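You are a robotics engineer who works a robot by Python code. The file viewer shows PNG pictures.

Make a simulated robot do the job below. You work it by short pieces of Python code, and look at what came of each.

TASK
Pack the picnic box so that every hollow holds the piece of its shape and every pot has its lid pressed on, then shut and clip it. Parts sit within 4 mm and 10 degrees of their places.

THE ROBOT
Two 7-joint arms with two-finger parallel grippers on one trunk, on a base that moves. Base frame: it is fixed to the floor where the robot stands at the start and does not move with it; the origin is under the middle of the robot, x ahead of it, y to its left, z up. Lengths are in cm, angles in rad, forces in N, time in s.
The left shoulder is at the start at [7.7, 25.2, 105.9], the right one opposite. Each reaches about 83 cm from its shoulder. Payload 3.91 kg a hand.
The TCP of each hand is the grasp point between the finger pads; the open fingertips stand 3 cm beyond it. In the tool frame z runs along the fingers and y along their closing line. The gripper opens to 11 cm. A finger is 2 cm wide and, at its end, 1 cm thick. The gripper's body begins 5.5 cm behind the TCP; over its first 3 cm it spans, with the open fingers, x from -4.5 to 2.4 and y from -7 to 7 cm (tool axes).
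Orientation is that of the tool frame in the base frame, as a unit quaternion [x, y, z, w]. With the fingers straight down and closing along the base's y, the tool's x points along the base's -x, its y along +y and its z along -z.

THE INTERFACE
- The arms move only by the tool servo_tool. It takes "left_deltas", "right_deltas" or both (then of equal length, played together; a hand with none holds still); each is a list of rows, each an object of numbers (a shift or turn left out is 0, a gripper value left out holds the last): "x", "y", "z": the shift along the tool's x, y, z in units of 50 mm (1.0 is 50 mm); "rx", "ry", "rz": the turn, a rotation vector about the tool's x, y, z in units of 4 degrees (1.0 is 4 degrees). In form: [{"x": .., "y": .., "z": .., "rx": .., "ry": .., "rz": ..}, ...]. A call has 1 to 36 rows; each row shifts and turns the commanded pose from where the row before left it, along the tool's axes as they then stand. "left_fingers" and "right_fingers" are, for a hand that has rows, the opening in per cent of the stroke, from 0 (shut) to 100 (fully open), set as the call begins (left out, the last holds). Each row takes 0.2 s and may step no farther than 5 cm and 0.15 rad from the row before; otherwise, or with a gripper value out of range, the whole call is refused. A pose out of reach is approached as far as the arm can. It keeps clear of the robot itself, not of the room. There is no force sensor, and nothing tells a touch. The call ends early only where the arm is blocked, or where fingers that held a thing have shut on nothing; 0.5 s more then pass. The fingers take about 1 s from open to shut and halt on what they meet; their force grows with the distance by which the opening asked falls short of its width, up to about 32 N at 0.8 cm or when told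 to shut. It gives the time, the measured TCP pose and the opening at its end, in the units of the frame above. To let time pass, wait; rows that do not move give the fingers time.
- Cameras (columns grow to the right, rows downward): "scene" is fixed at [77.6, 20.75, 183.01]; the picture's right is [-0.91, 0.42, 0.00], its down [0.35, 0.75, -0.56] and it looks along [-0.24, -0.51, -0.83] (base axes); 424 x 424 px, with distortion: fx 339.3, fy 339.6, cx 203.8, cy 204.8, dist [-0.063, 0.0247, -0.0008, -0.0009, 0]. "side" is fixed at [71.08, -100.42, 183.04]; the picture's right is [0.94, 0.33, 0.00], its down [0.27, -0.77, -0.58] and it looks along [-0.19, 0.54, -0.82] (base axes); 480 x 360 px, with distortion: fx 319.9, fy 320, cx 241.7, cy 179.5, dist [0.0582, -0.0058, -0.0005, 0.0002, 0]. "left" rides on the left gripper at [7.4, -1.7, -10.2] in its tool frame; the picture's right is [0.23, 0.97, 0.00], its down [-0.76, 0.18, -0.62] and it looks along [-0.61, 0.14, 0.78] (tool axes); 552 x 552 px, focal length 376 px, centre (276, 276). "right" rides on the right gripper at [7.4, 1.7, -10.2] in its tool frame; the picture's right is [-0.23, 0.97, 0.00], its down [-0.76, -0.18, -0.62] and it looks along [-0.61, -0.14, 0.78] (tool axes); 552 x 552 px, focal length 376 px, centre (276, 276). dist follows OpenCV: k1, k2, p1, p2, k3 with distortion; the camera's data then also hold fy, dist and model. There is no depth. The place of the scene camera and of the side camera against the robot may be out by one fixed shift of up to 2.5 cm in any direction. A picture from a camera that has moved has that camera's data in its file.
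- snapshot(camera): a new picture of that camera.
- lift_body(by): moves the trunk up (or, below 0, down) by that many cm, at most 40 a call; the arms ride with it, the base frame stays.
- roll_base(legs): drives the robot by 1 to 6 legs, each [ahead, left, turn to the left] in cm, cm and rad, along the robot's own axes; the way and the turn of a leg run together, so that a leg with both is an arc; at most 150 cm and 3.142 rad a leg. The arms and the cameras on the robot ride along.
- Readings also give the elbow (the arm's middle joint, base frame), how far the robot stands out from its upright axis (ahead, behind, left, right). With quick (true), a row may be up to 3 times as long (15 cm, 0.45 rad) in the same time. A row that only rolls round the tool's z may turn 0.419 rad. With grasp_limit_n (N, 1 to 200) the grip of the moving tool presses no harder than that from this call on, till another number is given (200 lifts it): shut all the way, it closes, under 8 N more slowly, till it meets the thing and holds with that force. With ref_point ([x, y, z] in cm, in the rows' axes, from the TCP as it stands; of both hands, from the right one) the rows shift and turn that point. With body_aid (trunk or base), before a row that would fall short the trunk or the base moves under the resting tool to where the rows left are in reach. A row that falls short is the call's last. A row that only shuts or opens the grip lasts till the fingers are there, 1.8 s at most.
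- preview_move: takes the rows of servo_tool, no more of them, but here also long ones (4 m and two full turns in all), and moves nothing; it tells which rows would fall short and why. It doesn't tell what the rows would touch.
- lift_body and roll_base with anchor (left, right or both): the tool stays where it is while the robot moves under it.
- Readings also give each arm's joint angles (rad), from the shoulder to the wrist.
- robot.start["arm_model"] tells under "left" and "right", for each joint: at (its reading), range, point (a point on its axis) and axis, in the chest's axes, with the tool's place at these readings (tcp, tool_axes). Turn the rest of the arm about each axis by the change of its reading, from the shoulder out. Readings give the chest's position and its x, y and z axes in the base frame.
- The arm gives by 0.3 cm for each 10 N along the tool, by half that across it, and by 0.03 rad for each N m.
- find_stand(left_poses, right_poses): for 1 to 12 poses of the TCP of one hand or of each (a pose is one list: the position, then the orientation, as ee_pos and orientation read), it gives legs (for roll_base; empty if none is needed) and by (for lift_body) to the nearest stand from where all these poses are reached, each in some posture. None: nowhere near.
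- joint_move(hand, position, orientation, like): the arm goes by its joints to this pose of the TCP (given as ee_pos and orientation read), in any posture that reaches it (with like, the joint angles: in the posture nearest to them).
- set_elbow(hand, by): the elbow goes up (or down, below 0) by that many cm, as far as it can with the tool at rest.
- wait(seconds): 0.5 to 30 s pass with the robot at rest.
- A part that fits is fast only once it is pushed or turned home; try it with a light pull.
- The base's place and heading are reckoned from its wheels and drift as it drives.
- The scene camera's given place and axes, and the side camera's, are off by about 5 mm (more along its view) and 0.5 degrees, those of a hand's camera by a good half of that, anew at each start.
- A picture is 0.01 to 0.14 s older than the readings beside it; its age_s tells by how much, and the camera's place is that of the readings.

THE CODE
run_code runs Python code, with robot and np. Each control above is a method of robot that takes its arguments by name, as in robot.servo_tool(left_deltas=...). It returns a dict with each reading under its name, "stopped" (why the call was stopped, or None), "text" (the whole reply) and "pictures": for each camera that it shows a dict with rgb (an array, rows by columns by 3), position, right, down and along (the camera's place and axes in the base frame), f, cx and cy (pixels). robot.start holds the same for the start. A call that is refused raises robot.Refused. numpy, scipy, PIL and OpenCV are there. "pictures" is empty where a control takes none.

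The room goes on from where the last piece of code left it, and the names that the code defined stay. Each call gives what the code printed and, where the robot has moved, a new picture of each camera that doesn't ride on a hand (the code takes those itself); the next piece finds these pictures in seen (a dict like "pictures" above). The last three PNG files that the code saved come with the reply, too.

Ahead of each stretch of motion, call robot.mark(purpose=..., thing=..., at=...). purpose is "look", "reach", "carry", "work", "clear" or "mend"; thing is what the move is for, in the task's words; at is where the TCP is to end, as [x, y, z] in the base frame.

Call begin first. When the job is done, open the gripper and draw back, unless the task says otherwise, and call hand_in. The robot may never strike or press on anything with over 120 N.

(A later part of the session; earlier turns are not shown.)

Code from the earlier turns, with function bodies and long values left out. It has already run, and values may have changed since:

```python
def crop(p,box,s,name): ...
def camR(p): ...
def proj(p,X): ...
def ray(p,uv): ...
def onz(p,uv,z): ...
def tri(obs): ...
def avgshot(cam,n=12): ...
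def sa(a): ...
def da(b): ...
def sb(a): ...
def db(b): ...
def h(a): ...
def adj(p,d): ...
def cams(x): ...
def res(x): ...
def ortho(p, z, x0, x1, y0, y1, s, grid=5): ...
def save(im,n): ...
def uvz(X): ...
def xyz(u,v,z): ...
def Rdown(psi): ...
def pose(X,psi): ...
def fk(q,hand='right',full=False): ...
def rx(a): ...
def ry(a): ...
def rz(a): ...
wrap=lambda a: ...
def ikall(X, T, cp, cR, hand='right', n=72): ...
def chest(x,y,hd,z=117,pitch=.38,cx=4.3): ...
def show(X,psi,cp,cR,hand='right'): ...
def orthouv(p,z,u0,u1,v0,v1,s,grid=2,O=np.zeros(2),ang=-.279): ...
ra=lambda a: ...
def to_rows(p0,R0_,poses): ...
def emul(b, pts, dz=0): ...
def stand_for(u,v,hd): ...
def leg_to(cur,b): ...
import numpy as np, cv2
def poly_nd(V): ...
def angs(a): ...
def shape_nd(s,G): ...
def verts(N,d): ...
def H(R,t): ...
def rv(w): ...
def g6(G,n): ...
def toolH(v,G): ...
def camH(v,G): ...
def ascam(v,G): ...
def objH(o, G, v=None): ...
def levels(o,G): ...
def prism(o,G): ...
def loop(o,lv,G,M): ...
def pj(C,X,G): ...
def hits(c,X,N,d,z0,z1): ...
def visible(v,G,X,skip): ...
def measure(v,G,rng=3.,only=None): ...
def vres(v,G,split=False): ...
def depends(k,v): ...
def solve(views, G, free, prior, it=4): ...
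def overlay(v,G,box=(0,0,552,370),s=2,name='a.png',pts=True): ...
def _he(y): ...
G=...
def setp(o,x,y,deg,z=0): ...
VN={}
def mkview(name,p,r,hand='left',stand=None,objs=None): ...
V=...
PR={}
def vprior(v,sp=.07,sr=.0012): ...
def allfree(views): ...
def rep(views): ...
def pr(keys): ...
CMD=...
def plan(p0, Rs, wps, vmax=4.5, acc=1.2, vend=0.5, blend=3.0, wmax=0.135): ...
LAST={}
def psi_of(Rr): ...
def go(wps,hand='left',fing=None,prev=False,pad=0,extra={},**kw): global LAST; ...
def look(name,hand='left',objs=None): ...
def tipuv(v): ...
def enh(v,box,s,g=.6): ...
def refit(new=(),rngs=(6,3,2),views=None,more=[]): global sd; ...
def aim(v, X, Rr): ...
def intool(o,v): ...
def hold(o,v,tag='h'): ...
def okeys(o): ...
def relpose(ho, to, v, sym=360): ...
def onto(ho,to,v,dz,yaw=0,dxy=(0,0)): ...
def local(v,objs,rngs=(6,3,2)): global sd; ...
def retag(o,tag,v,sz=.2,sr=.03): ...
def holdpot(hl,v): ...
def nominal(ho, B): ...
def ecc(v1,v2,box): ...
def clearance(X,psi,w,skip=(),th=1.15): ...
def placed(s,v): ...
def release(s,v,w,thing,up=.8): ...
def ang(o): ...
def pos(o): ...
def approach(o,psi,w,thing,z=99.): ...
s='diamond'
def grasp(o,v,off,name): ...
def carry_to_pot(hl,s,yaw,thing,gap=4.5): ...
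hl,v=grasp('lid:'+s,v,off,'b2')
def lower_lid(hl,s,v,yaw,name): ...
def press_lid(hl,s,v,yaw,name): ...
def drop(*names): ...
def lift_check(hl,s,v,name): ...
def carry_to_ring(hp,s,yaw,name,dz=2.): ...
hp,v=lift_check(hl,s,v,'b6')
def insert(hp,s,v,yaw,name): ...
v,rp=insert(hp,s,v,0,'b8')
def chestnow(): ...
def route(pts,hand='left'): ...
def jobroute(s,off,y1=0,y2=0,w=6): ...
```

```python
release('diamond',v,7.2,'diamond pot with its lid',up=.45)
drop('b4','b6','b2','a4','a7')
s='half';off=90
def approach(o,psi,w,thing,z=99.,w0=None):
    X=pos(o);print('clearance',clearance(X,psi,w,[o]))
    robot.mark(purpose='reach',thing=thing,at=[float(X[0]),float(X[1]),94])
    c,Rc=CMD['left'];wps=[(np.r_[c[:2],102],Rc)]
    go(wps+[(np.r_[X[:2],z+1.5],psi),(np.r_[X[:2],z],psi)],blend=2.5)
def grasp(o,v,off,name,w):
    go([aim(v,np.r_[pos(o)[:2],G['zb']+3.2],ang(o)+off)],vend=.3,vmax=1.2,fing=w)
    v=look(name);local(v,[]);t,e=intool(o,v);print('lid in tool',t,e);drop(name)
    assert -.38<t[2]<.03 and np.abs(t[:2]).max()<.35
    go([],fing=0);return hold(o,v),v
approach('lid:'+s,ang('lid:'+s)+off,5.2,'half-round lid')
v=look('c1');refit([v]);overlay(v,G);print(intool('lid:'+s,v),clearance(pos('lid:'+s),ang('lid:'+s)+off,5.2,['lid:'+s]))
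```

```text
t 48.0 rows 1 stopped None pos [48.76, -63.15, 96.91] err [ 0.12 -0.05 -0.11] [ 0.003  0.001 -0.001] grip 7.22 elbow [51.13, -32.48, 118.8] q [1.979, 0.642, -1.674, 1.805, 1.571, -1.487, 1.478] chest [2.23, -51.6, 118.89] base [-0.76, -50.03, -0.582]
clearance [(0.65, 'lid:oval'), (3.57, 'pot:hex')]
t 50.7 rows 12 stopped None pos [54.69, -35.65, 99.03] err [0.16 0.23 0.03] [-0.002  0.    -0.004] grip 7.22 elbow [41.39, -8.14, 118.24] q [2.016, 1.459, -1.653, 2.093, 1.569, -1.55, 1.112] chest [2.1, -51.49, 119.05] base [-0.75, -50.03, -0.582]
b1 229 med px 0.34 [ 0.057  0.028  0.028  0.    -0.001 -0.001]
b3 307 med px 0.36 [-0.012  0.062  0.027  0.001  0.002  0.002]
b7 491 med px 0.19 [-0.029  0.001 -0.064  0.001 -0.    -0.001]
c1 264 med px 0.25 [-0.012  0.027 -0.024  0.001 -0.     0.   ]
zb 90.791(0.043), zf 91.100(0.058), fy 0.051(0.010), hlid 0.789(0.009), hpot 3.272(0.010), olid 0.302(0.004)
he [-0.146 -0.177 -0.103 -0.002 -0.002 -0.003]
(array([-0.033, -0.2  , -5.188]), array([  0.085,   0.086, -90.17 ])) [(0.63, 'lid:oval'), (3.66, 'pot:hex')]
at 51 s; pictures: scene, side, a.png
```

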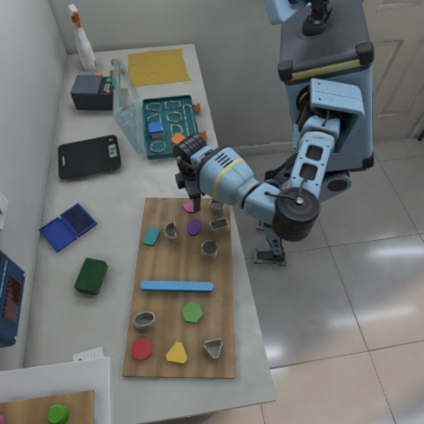

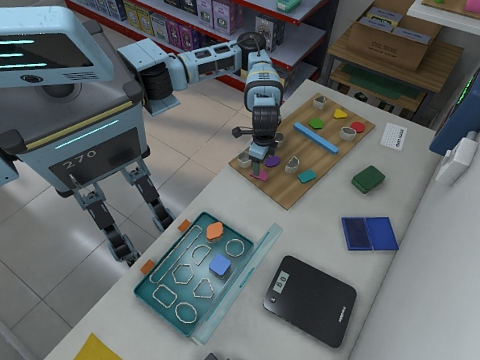

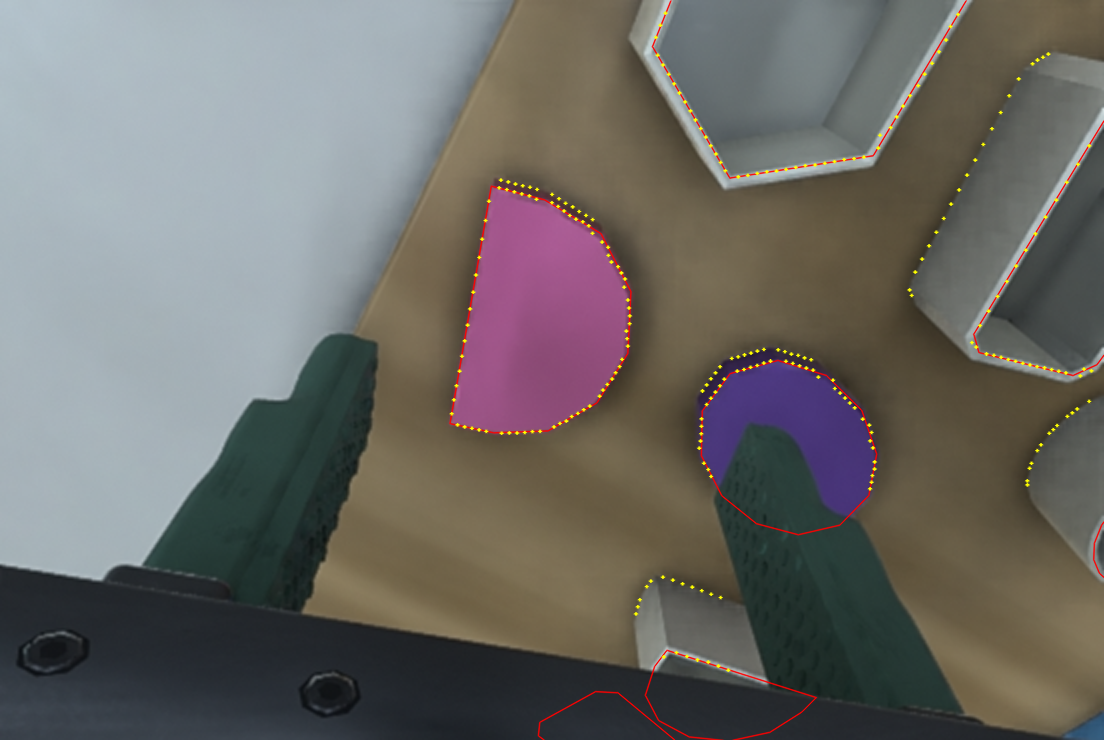

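```python
hl,v=grasp('lid:'+s,v,off,'c2',5.1)
assert 3.7<LAST['left_grip_width']<4.2
carry_to_pot(hl,s,0,'half-round lid')
v=look('c3');refit([v]);overlay(v,G,name='b.png');print(g6(G,hl),relpose(hl,'pot:'+s,v))
```

```text
t 52.4 rows 6 stopped None pos [54.59, -35.95, 93.97] err [ 0.1   0.14 -0.04] [-0.004 -0.001 -0.001] grip 5.09 elbow [41.53, -8.14, 117.48] q [1.913, 1.44, -1.7, 2.079, 1.485, -1.426, 1.124] chest [2.1, -51.49, 119.05] base [-0.75, -50.03, -0.582]
c2 184 med px 0.31 [ 0.03   0.013  0.021  0.001  0.    -0.001]
lid in tool [-0.016  0.054 -0.283] [  0.071   0.046 -90.075]
t 52.9 rows 1 stopped None pos [54.59, -35.98, 93.96] err [ 0.1   0.11 -0.05] [-0.001  0.007 -0.001] grip 3.92 elbow [41.73, -8.45, 117.66] q [1.913, 1.436, -1.698, 2.073, 1.492, -1.429, 1.122] chest [2.1, -51.49, 119.05] base [-0.75, -50.03, -0.582]
psi -106.11385299383144
t 57.0 rows 19 stopped None pos [64.94, -29.34, 101.74] err [ 0.15  0.11 -0.11] [-0.001  0.004  0.   ] grip 3.92 elbow [42.24, -8.6, 118.77] q [2.061, 1.421, -1.62, 1.667, 1.595, -1.628, -1.023] chest [2.25, -51.52, 118.83] base [-0.75, -50.03, -0.582]
b3 313 med px 0.39 [-0.055  0.064  0.065  0.001  0.001  0.002]
b7 491 med px 0.20 [-0.028  0.    -0.072  0.001 -0.    -0.001]
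c1 262 med px 0.28 [-0.015  0.033 -0.029  0.001 -0.    -0.   ]
c3 264 med px 0.37 [ 0.092  0.008 -0.007  0.     0.001  0.   ]
zb 90.811(0.040), zf 91.101(0.057), fy 0.055(0.010), hlid 0.803(0.009), hpot 3.286(0.009), olid 0.299(0.003)
he [-0.137 -0.163 -0.119 -0.001 -0.002 -0.003]
[ 0.021  0.027 -0.304 -0.001  0.012 -1.595] (array([0.193, 0.072, 7.649]), array([ 0.61,  0.15, -1.49]))
at 57 s; pictures: scene, side, b.png
```

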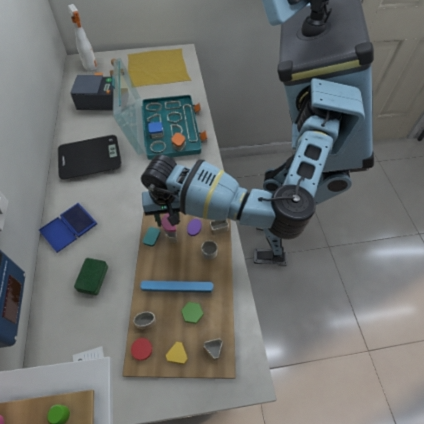

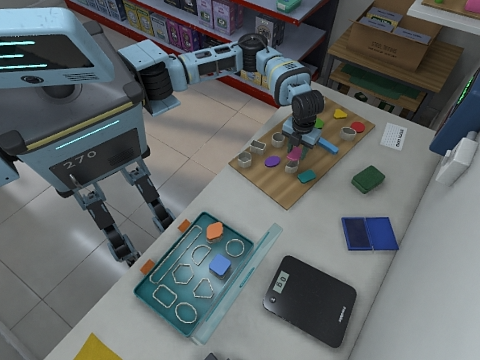

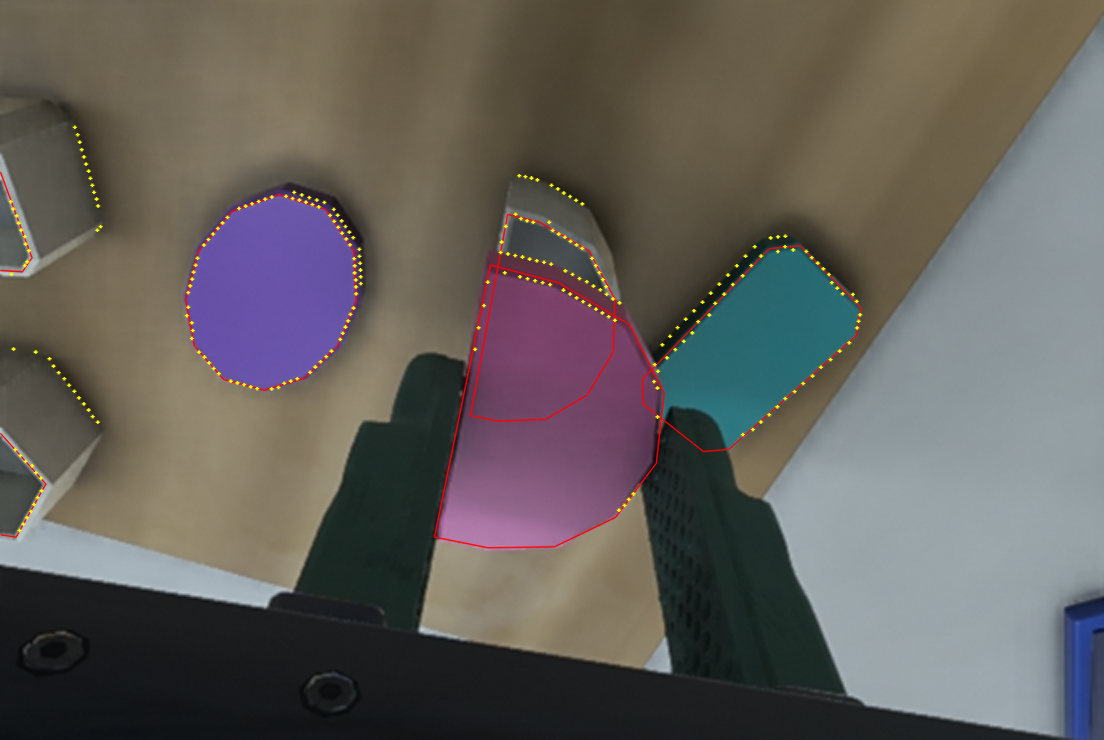

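```python
a=overlay(v,G,(200,75,350,290),4,None)
PR[hl+'.rz']=(-np.pi/2,.002)
refit([v],rngs=(3,2));b=overlay(v,G,(200,75,350,290),4,None)
save(np.hstack([enh(v,(200,75,350,290),4,.8),a,b]),'a.png');print(g6(G,hl),relpose(hl,'pot:'+s,v))
```

```text
b3 311 med px 0.37 [-0.067  0.062  0.079  0.001  0.001  0.002]
b7 490 med px 0.20 [-0.026  0.002 -0.073  0.001 -0.    -0.001]
c1 263 med px 0.28 [-0.012  0.037 -0.03   0.001 -0.    -0.   ]
c3 274 med px 0.37 [ 0.099  0.016 -0.004  0.     0.002  0.   ]
zb 90.813(0.039), zf 91.101(0.056), fy 0.057(0.010), hlid 0.803(0.009), hpot 3.291(0.009), olid 0.301(0.003)
he [-0.133 -0.164 -0.122 -0.001 -0.002 -0.003]
[-0.     0.029 -0.312  0.     0.01  -1.571] (array([0.209, 0.099, 7.641]), array([ 0.49,  0.14, -0.21]))
at 57 s; pictures: a.png
```

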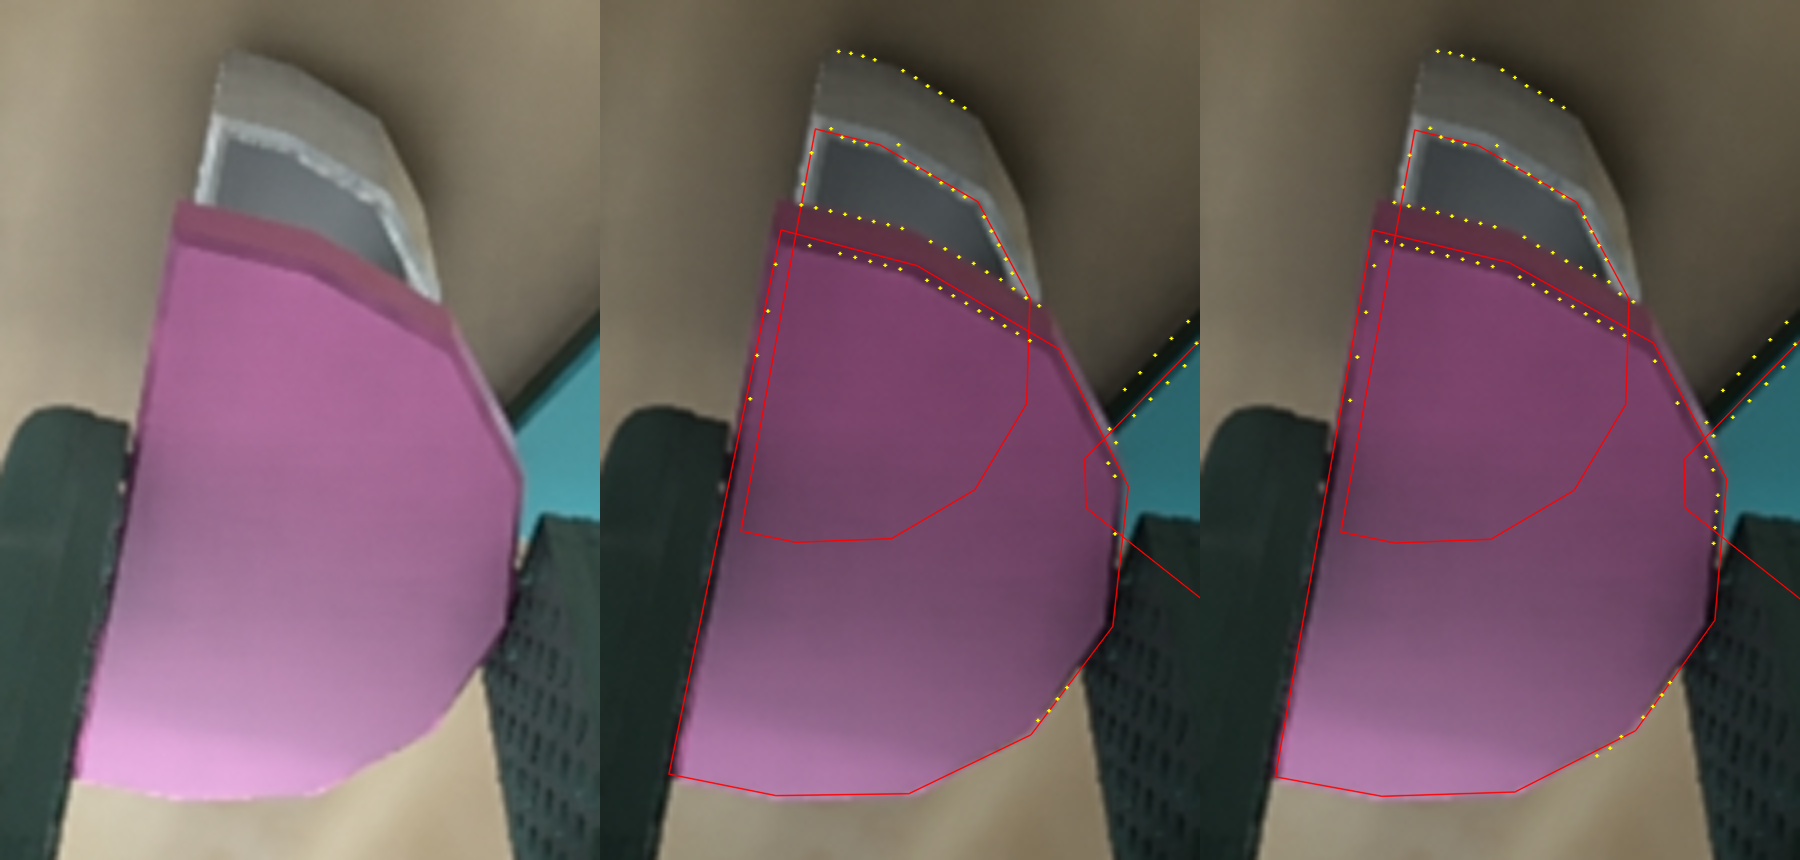

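```python
v=lower_lid(hl,s,v,0,'c4');overlay(v,G,name='b.png')
rp=relpose(hl,'pot:'+s,v);assert np.linalg.norm(rp[0][:2])<.2 and abs(rp[1][2])<1.5
v=press_lid(hl,s,v,0,'c5')
```

```text
t 58.1 rows 4 stopped None pos [64.69, -29.55, 97.74] err [ 0.12 -0.03 -0.16] [-0.003  0.001 -0.003] grip 3.92 elbow [41.95, -8.59, 118.48] q [1.983, 1.433, -1.646, 1.686, 1.576, -1.517, -1.016] chest [2.25, -51.52, 118.83] base [-0.75, -50.03, -0.582]
c4 231 med px 0.51 [ 0.01   0.044  0.109  0.    -0.001 -0.001]
(array([-0.124, -0.101,  3.774]), array([-0.07, -0.36, -0.25]))
t 59.6 rows 7 stopped None pos [64.95, -29.38, 96.87] err [0.23 0.04 0.86] [ 0.003 -0.002  0.004] grip 3.92 elbow [42.2, -8.86, 118.1] q [1.958, 1.422, -1.649, 1.667, 1.567, -1.494, -1.016] chest [2.15, -51.57, 118.96] base [-0.75, -50.03, -0.582]
c5 187 med px 0.24 [-0.001  0.029  0.025 -0.     0.001  0.   ]
seat (array([-0.024,  0.029,  2.791]), array([ 0.29, -0.11,  0.64])) pot moved [ 0.146  0.059 -0.    -0.     0.    -0.004]
at 60 s; pictures: scene, side, b.png, a.png
```

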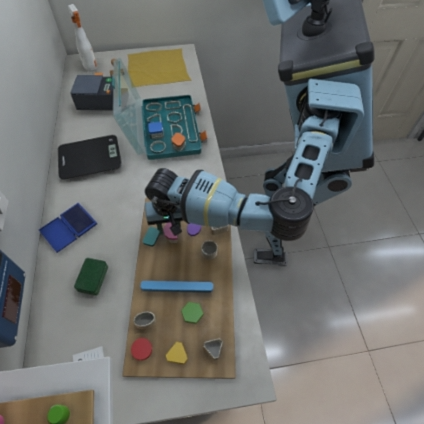

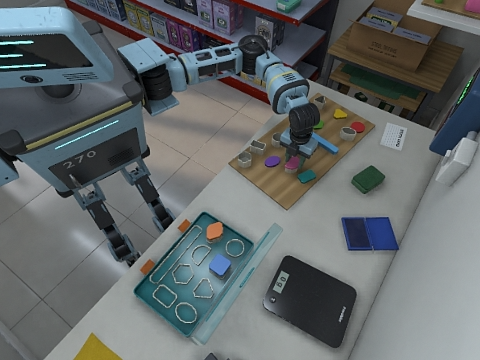

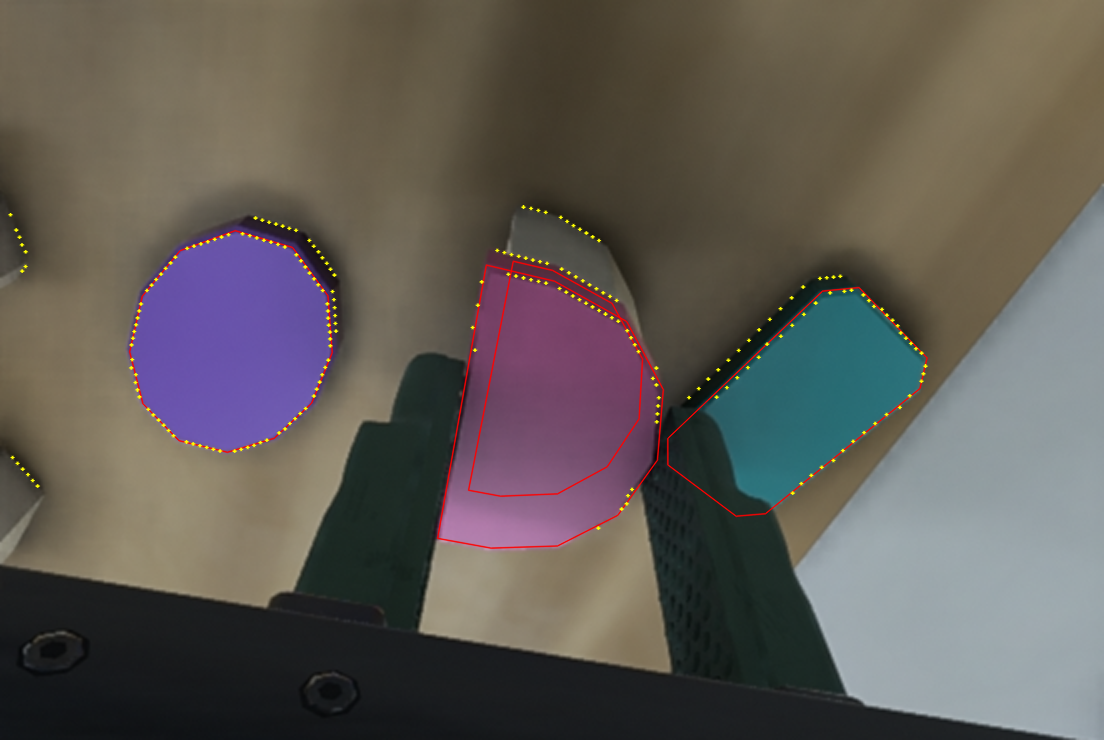

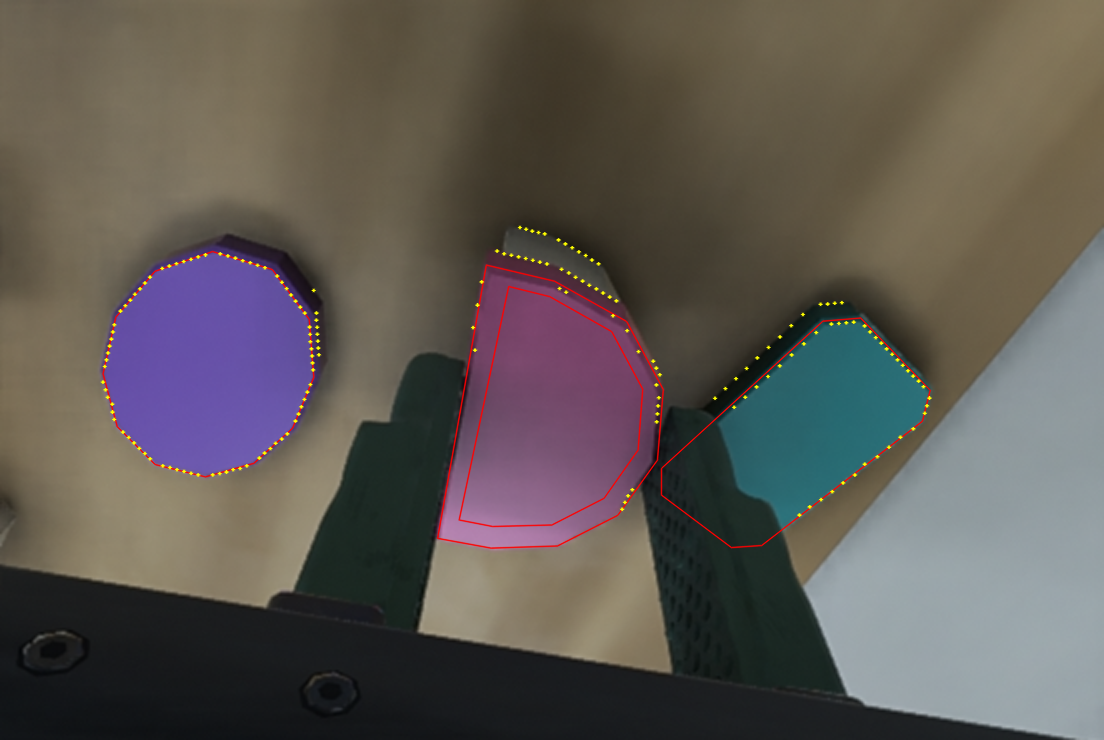

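```python
def fkw(r,hand='left'):
    X,T=fk(r[hand+'_joint angles'],hand);return X
for a,b in[('a2','a5'),('a2','a6'),('b2','b5'),('c2','c5')]:
    cR=chestnow()[1];print(a,b,(cR@(fkw(VN[b]['r'])-fkw(VN[a]['r'])))[2].round(2),[(VN[b][k][2,3]-VN[a][k][2,3]).round(2) for k in('T1','T2')],(toolH(VN[b],G)-toolH(VN[a],G))[2,3].round(2))
hp,v=lift_check(hl,s,v,'c6')
def carry_to_ring(hp,s,yaw,name,dz=2.,via=None):
    tg=nominal(hp,objH('ring:'+s,G)@H(rz(np.radians(yaw)),[0,0,dz]));p1=psi_of(tg[1]);print('psi',p1,clearance(tg[0],p1,LAST['left_grip_width']+.8));c,Rc=CMD['left']
    A=np.r_[c[:2],103];B=np.r_[tg[0][:2],103.5]
    mid=[((A+B)/2,(psi_of(Rc)+p1)/2)] if via is None else [(B+via,p1)]
    go([(A,Rc)]+mid+[(B,tg[1]),tg],vend=.3,blend=2.5,wmax=.145)
    v=look(name);v['potsign']={hp:-1};refit([v]);overlay(v,G);print(relpose(hp,'ring:'+s,v));return v
drop('c4')
v=carry_to_ring(hp,s,0,'c7')
```

```text
a2 a5 2.58 [np.float64(2.73), np.float64(2.83)] 2.75
a2 a6 2.46 [np.float64(2.64), np.float64(2.71)] 2.67
b2 b5 2.97 [np.float64(2.84), np.float64(2.84)] 2.78
c2 c5 2.93 [np.float64(2.9), np.float64(2.78)] 2.84
t 60.7 rows 4 stopped None pos [64.92, -29.31, 98.42] err [0.2  0.11 0.01] [ 0.001  0.004 -0.   ] grip 3.92 elbow [42.01, -8.83, 118.03] q [1.976, 1.428, -1.62, 1.672, 1.581, -1.543, -1.018] chest [2.17, -51.64, 119.0] base [-0.75, -50.03, -0.582]
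pot bottom edge px [(12, np.float64(0.84))]
c6 208 med px 0.21 [ 0.058  0.025  0.012  0.    -0.     0.   ]
[-0.     0.029 -0.312  0.     0.01  -1.571] [-0.025  0.059 -3.004 -0.    -0.    -1.574]
psi 74.71665660256556 [(1.77, 'lid:square:p'), (2.03, 'pot:square:p')]
t 66.8 rows 29 stopped None pos [46.81, -70.2, 99.16] err [ 0.12 -0.1   0.06] [ 0.003 -0.    -0.003] grip 3.92 elbow [48.1, -41.13, 128.38] q [2.309, 0.349, -2.066, 1.623, 1.911, -1.206, 3.011] chest [1.99, -51.43, 119.17] base [-0.75, -50.03, -0.582]
c1 262 med px 0.27 [-0.022  0.025 -0.022  0.001 -0.    -0.   ]
c3 275 med px 0.40 [0.098 0.016 0.005 0.    0.002 0.   ]
c6 215 med px 0.24 [ 0.059  0.029  0.018  0.    -0.     0.   ]
c7 462 med px 0.22 [-0.006 -0.018 -0.017  0.    -0.     0.   ]
zb 90.804(0.035), zf 91.097(0.042), fy 0.055(0.009), hlid 0.806(0.008), hpot 3.297(0.009), olid 0.303(0.003)
he [-0.138 -0.166 -0.117 -0.002 -0.002 -0.003]
(array([ 0.142, -0.026,  2.014]), array([ 0.19,  0.02, -0.3 ]))
at 67 s; pictures: scene, side, b.png, a.png
```

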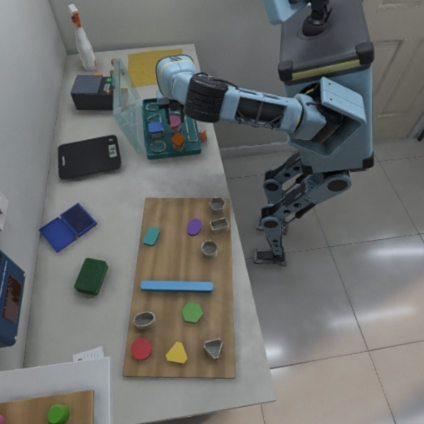

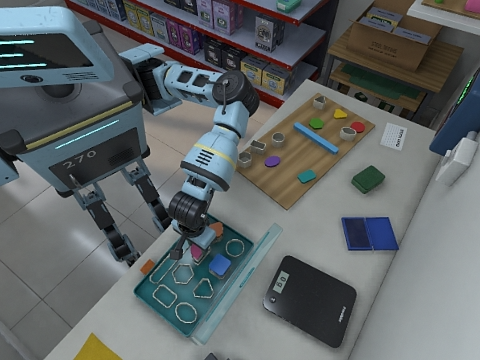

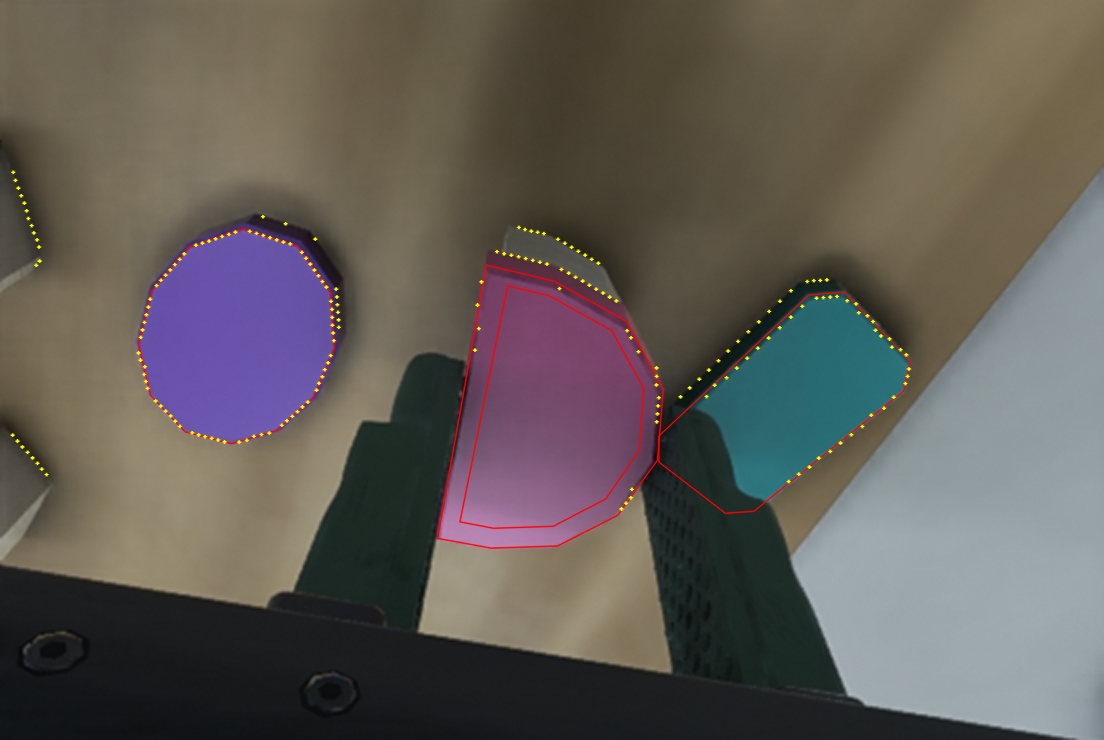

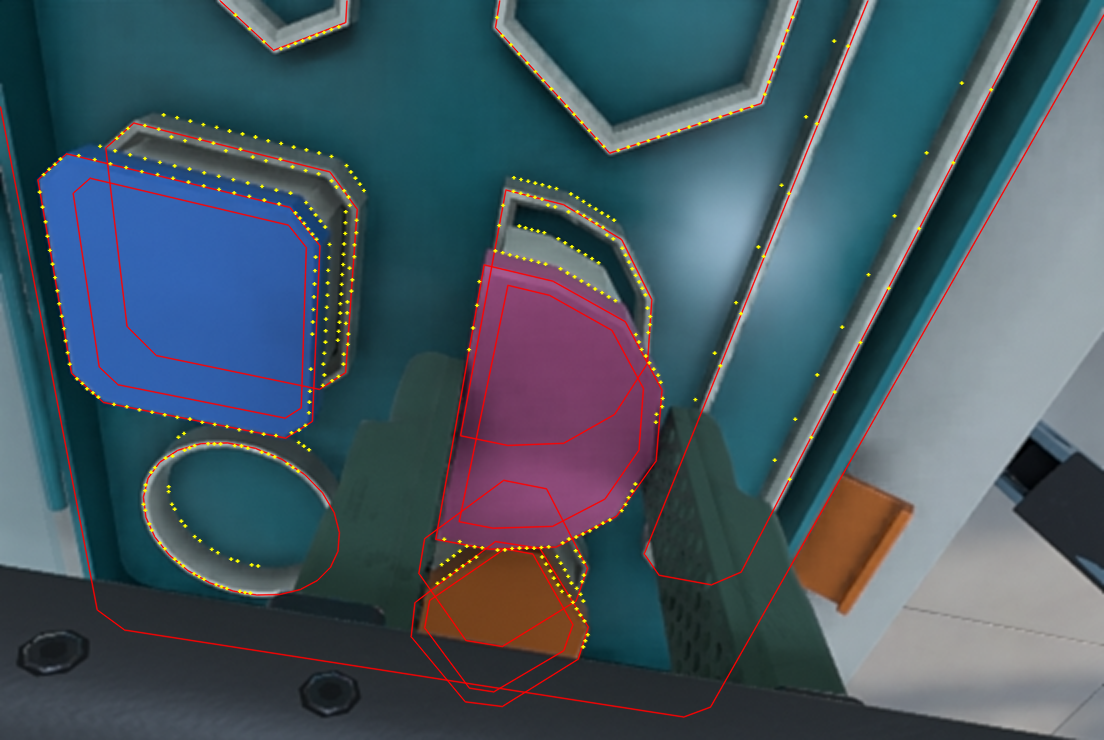

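```python
v7=v
v,rp=insert(hp,s,v,0,'c8')
save(enh(v7,(330,0,552,330),3.5,.8),'b.png')
jobroute('rect',0,w=5)
```

```text
t 68.3 rows 6 stopped None pos [46.72, -70.15, 97.3] err [ 0.17 -0.1   0.61] [0.002 0.002 0.003] grip 3.92 elbow [47.28, -41.96, 128.74] q [2.335, 0.312, -2.164, 1.628, 1.95, -1.11, 3.009] chest [2.05, -51.58, 118.9] base [-0.75, -50.03, -0.582]
c8 468 med px 0.27 [ 0.074 -0.024 -0.174  0.    -0.    -0.001]
in hollow (array([0.035, 0.018, 0.077]), array([-0.04,  0.09,  0.26]))
lid:rect 48 [(7.55, 'lid:oval'), (12.37, 'pot:round')] [(45, [1.38, 1.42]), (60, [1.38, 1.51]), (60, [1.38, 1.51]), (85, [1.38, 1.56])]
pot:rect -6 [(1.36, 'pot:hex'), (3.07, 'pot:round')] [(45, [2.23, 0.84]), (60, [2.23, 0.89]), (85, [2.23, 0.9])]
ring:rect -15 [(9.86, 'lid:square:p'), (10.16, 'pot:square:p')] [(45, [1.03, 1.26]), (60, [1.03, 1.34]), (85, [1.03, 1.39])]
every row is in reach
at 68 s; pictures: scene, side, a.png, b.png
```

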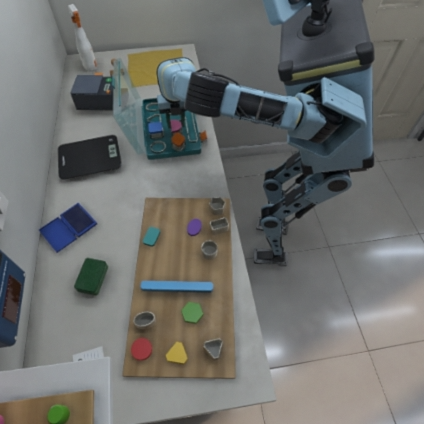

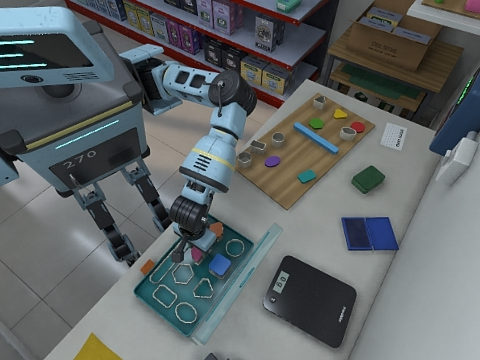

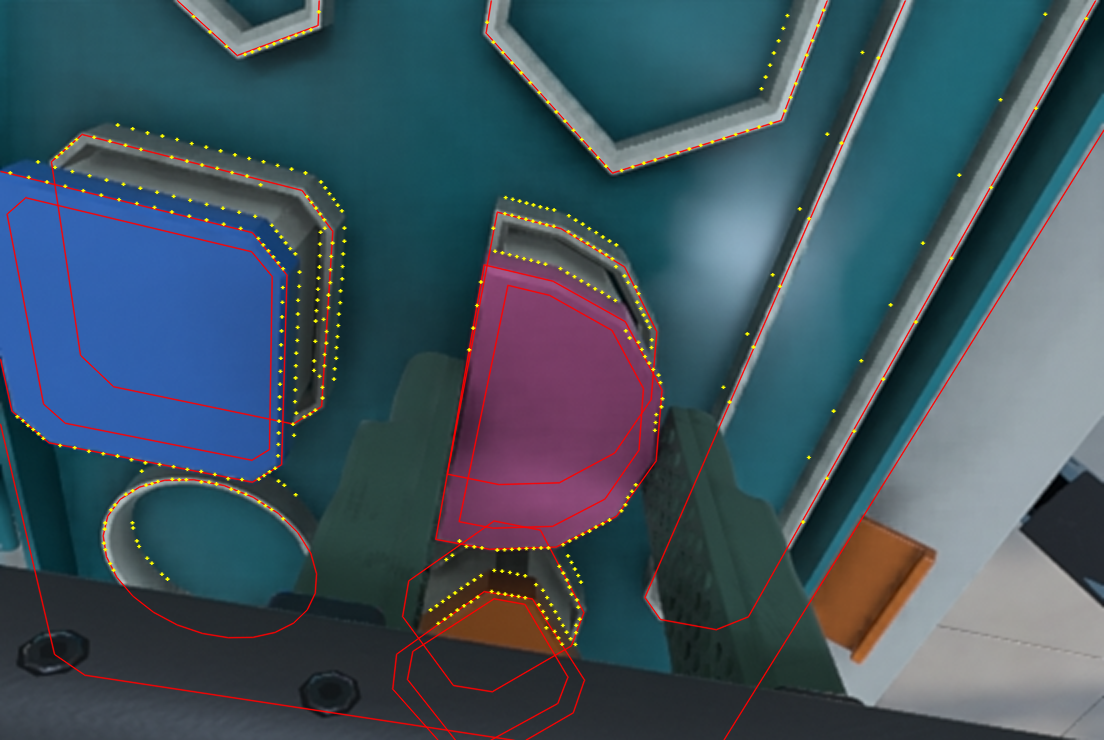

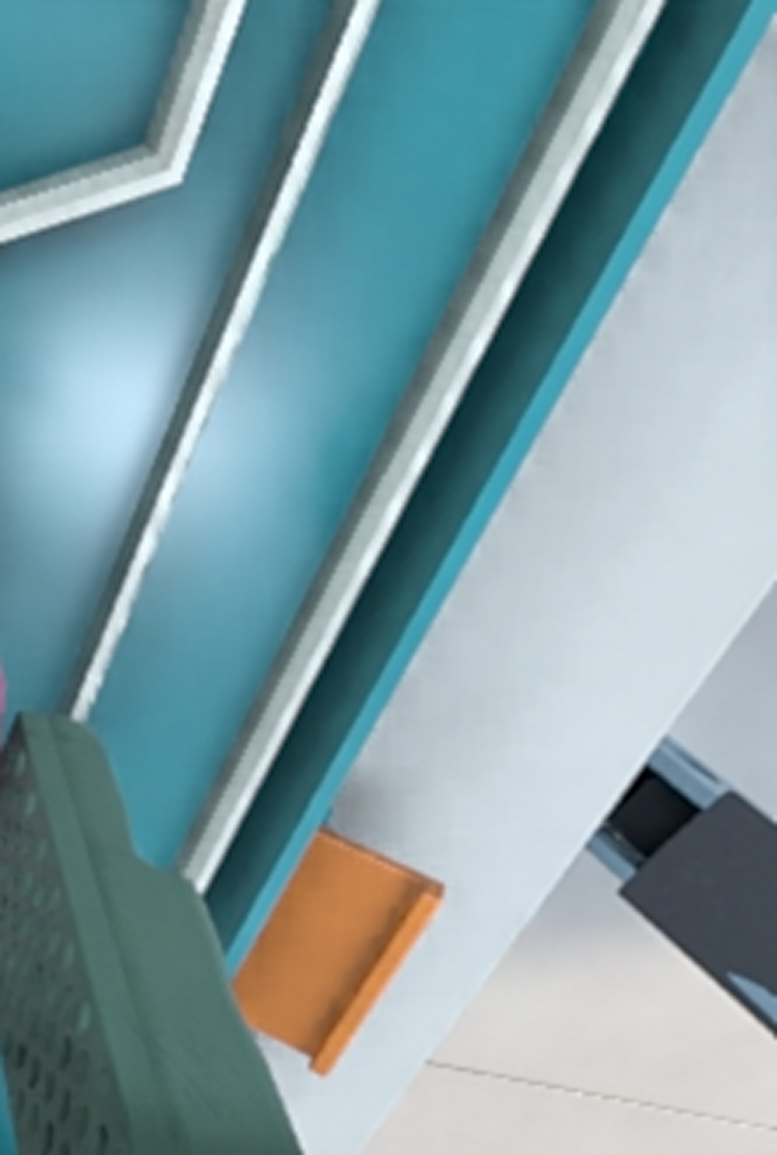

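```python
release('half',v,5.0,'half-round pot with its lid',up=.5)
drop('c6')
s='rect';off=0
approach('lid:'+s,ang('lid:'+s)+off,5.0,'rectangular lid')
v=look('d1');refit([v]);overlay(v,G);print(intool('lid:'+s,v))
jobroute('rect',0,w=5)
```

```text
t 69.3 rows 2 stopped None pos [46.7, -70.14, 97.26] err [ 0.15 -0.09  0.07] [ 0.    -0.002  0.002] grip 5.03 elbow [47.55, -41.54, 128.84] q [2.339, 0.314, -2.164, 1.635, 1.944, -1.108, 3.018] chest [2.34, -51.55, 118.99] base [-0.75, -50.03, -0.582]
clearance [(7.55, 'lid:oval'), (12.37, 'pot:round')]
t 72.9 rows 16 stopped None pos [70.62, -31.39, 99.01] err [ 0.24 -0.04  0.01] [-0.001  0.006 -0.003] grip 5.03 elbow [45.66, -13.81, 121.86] q [2.32, 1.213, -2.094, 1.382, 1.733, -1.428, 1.539] chest [2.29, -51.63, 119.05] base [-0.75, -50.03, -0.582]
c1 263 med px 0.26 [ 0.     0.026 -0.02   0.001  0.    -0.   ]
c3 274 med px 0.38 [ 0.112  0.014 -0.017  0.     0.002  0.001]
c7 461 med px 0.20 [-0.002 -0.018 -0.015  0.    -0.     0.   ]
d1 137 med px 0.57 [-0.006 -0.011  0.041 -0.     0.001 -0.   ]
zb 90.799(0.035), zf 91.095(0.042), fy 0.053(0.009), hlid 0.803(0.008), hpot 3.298(0.009), olid 0.307(0.003)
he [-0.146 -0.164 -0.114 -0.002 -0.002 -0.003]
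(array([-0.093,  0.139, -5.188]), array([-0.357, -0.308,  0.172]))
lid:rect 48 [(7.48, 'lid:oval'), (12.36, 'pot:round')] [(45, [1.4, 1.43]), (60, [1.4, 1.51]), (60, [1.4, 1.51]), (85, [1.4, 1.56])]
pot:rect -6 [(1.36, 'pot:hex'), (3.07, 'pot:round')] [(45, [2.24, 0.85]), (60, [2.24, 0.9]), (85, [2.24, 0.91])]
ring:rect -15 [(8.21, 'lid:half:p'), (8.49, 'pot:half:p')] [(45, [1.04, 1.27]), (60, [1.04, 1.34]), (85, [1.04, 1.4])]
every row is in reach
at 73 s; pictures: scene, side, a.png
```

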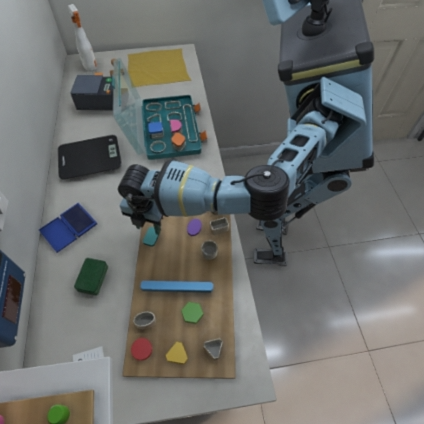

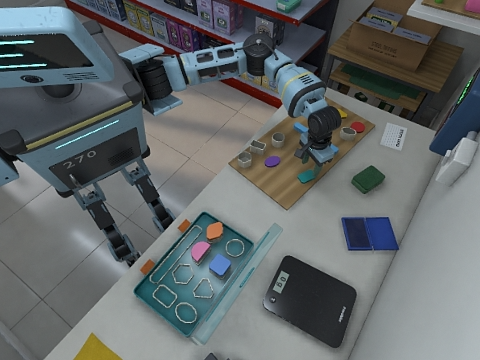

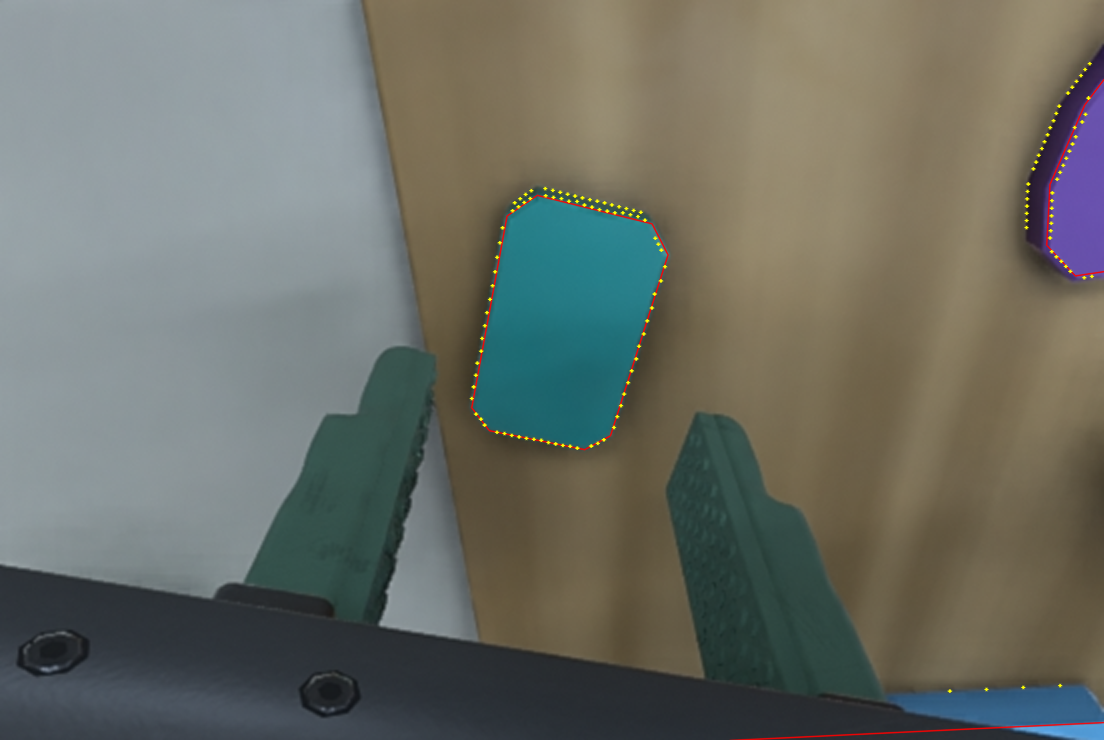

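```python
def flat(hl,off): PR[hl+'.rz']=(-np.radians(off),.003);PR[hl+'.y']=(.015,.015)
hl,v=grasp('lid:'+s,v,off,'d2',None);flat(hl,off)
assert 3.5<LAST['left_grip_width']<4.0
carry_to_pot(hl,s,0,'rectangular lid')
v=look('d3');refit([v]);overlay(v,G,name='b.png');print(g6(G,hl),relpose(hl,'pot:'+s,v))
```

```text
t 74.4 rows 6 stopped None pos [70.32, -31.46, 93.87] err [ 0.18 -0.13 -0.14] [-0.003  0.007 -0.003] grip 5.03 elbow [45.89, -13.7, 120.18] q [2.208, 1.216, -2.096, 1.393, 1.714, -1.306, 1.552] chest [2.29, -51.62, 119.05] base [-0.75, -50.03, -0.582]
d2 72 med px 0.26 [-0.037  0.062  0.075  0.     0.     0.   ]
lid in tool [ 0.046 -0.075 -0.125] [ 0.156 -0.079  0.097]
t 75.2 rows 1 stopped None pos [70.32, -31.49, 93.88] err [ 0.18 -0.16 -0.13] [ 0.003  0.001 -0.003] grip 3.7 elbow [46.2, -13.97, 120.54] q [2.21, 1.215, -2.098, 1.396, 1.705, -1.306, 1.559] chest [2.29, -51.61, 119.05] base [-0.75, -50.03, -0.582]
psi -6.131804314875939
t 78.2 rows 13 stopped None pos [50.42, -25.36, 101.54] err [ 0.12  0.06 -0.18] [-0.002  0.004 -0.001] grip 3.7 elbow [32.11, -1.66, 113.98] q [2.508, 1.834, -1.939, 2.234, 1.567, -1.787, 0.901] chest [2.31, -51.57, 118.84] base [-0.75, -50.03, -0.582]
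c3 274 med px 0.43 [ 0.104  0.013 -0.016  0.     0.002  0.001]
c7 461 med px 0.20 [ 0.003 -0.018 -0.018  0.    -0.     0.   ]
d1 139 med px 0.43 [-0.011 -0.011  0.042 -0.     0.001  0.   ]
d3 209 med px 0.27 [ 0.038 -0.035 -0.019 -0.    -0.001 -0.002]
zb 90.804(0.033), zf 91.102(0.041), fy 0.055(0.009), hlid 0.803(0.008), hpot 3.306(0.009), olid 0.308(0.003)
he [-0.135 -0.154 -0.119 -0.001 -0.002 -0.002]
[ 0.053 -0.005 -0.174  0.003 -0.006  0.003] (array([0.153, 0.073, 7.646]), array([ 0.12, -0.24, -0.17]))
at 78 s; pictures: scene, side, b.png
```

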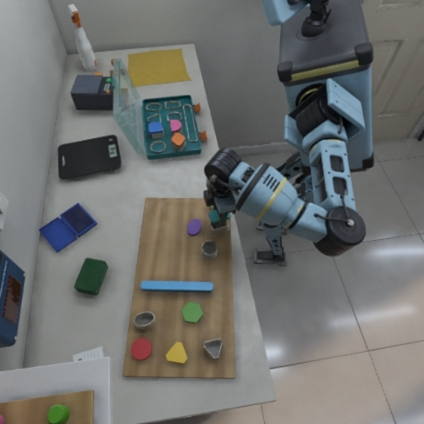

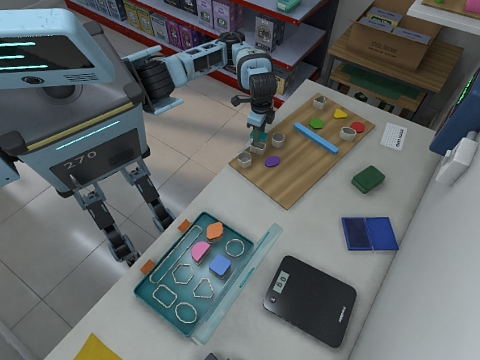

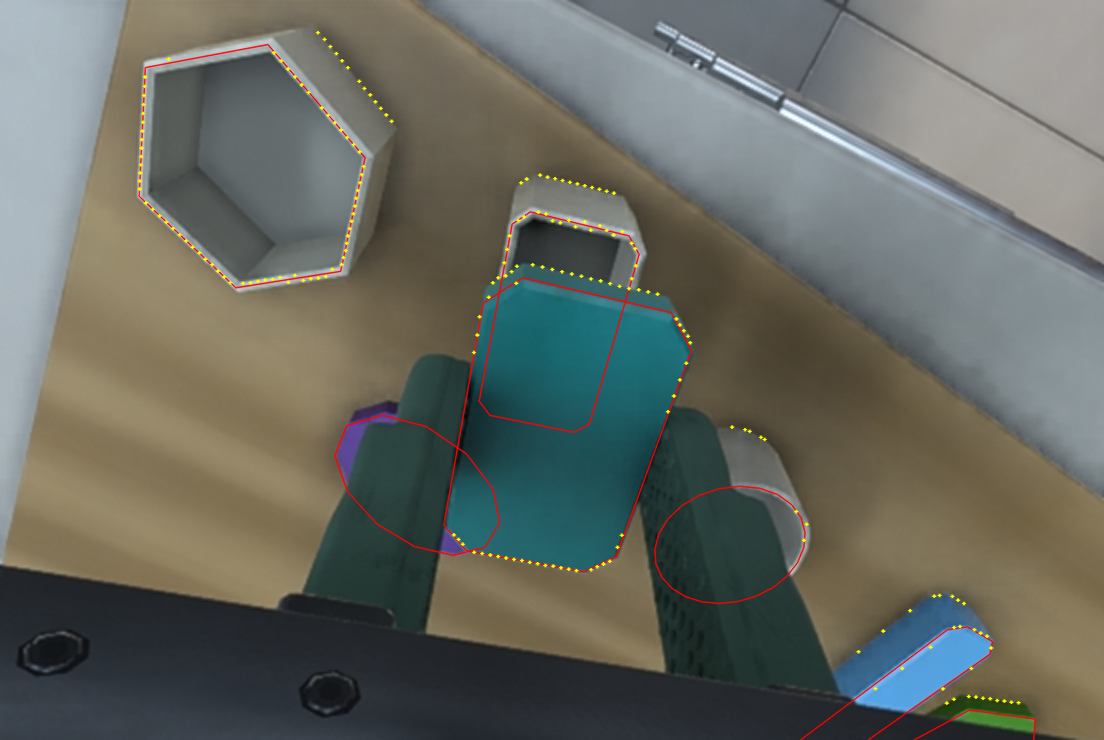

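```python
v=lower_lid(hl,s,v,0,'d4');overlay(v,G,name='b.png')
rp=relpose(hl,'pot:'+s,v);assert np.linalg.norm(rp[0][:2])<.2 and abs(rp[1][2])<1.5
v=press_lid(hl,s,v,0,'d5')
```

```text
t 79.4 rows 4 stopped None pos [50.39, -25.64, 97.67] err [ 0.23 -0.16 -0.11] [ 0.    -0.    -0.002] grip 3.7 elbow [31.52, -1.17, 113.61] q [2.431, 1.847, -2.007, 2.241, 1.491, -1.667, 0.895] chest [2.32, -51.59, 118.84] base [-0.75, -50.03, -0.582]
d4 193 med px 0.48 [ 0.038 -0.006 -0.025 -0.001 -0.001 -0.001]
(array([ 0.073, -0.127,  3.688]), array([ 0.02, -0.2 , -0.02]))
t 80.7 rows 6 stopped None pos [50.23, -25.45, 96.66] err [ 0.13 -0.09  0.66] [-0.004 -0.009 -0.002] grip 3.7 elbow [30.93, -1.29, 113.97] q [2.405, 1.854, -2.023, 2.238, 1.464, -1.625, 0.887] chest [2.15, -51.56, 118.91] base [-0.75, -50.03, -0.582]
d5 185 med px 0.34 [0.054 0.04  0.001 0.    0.    0.001]
seat (array([ 0.04 , -0.004,  2.668]), array([-0.09, -0.48, -0.63])) pot moved [-0.011  0.071 -0.    -0.     0.     0.013]
at 81 s; pictures: scene, side, b.png, a.png
```

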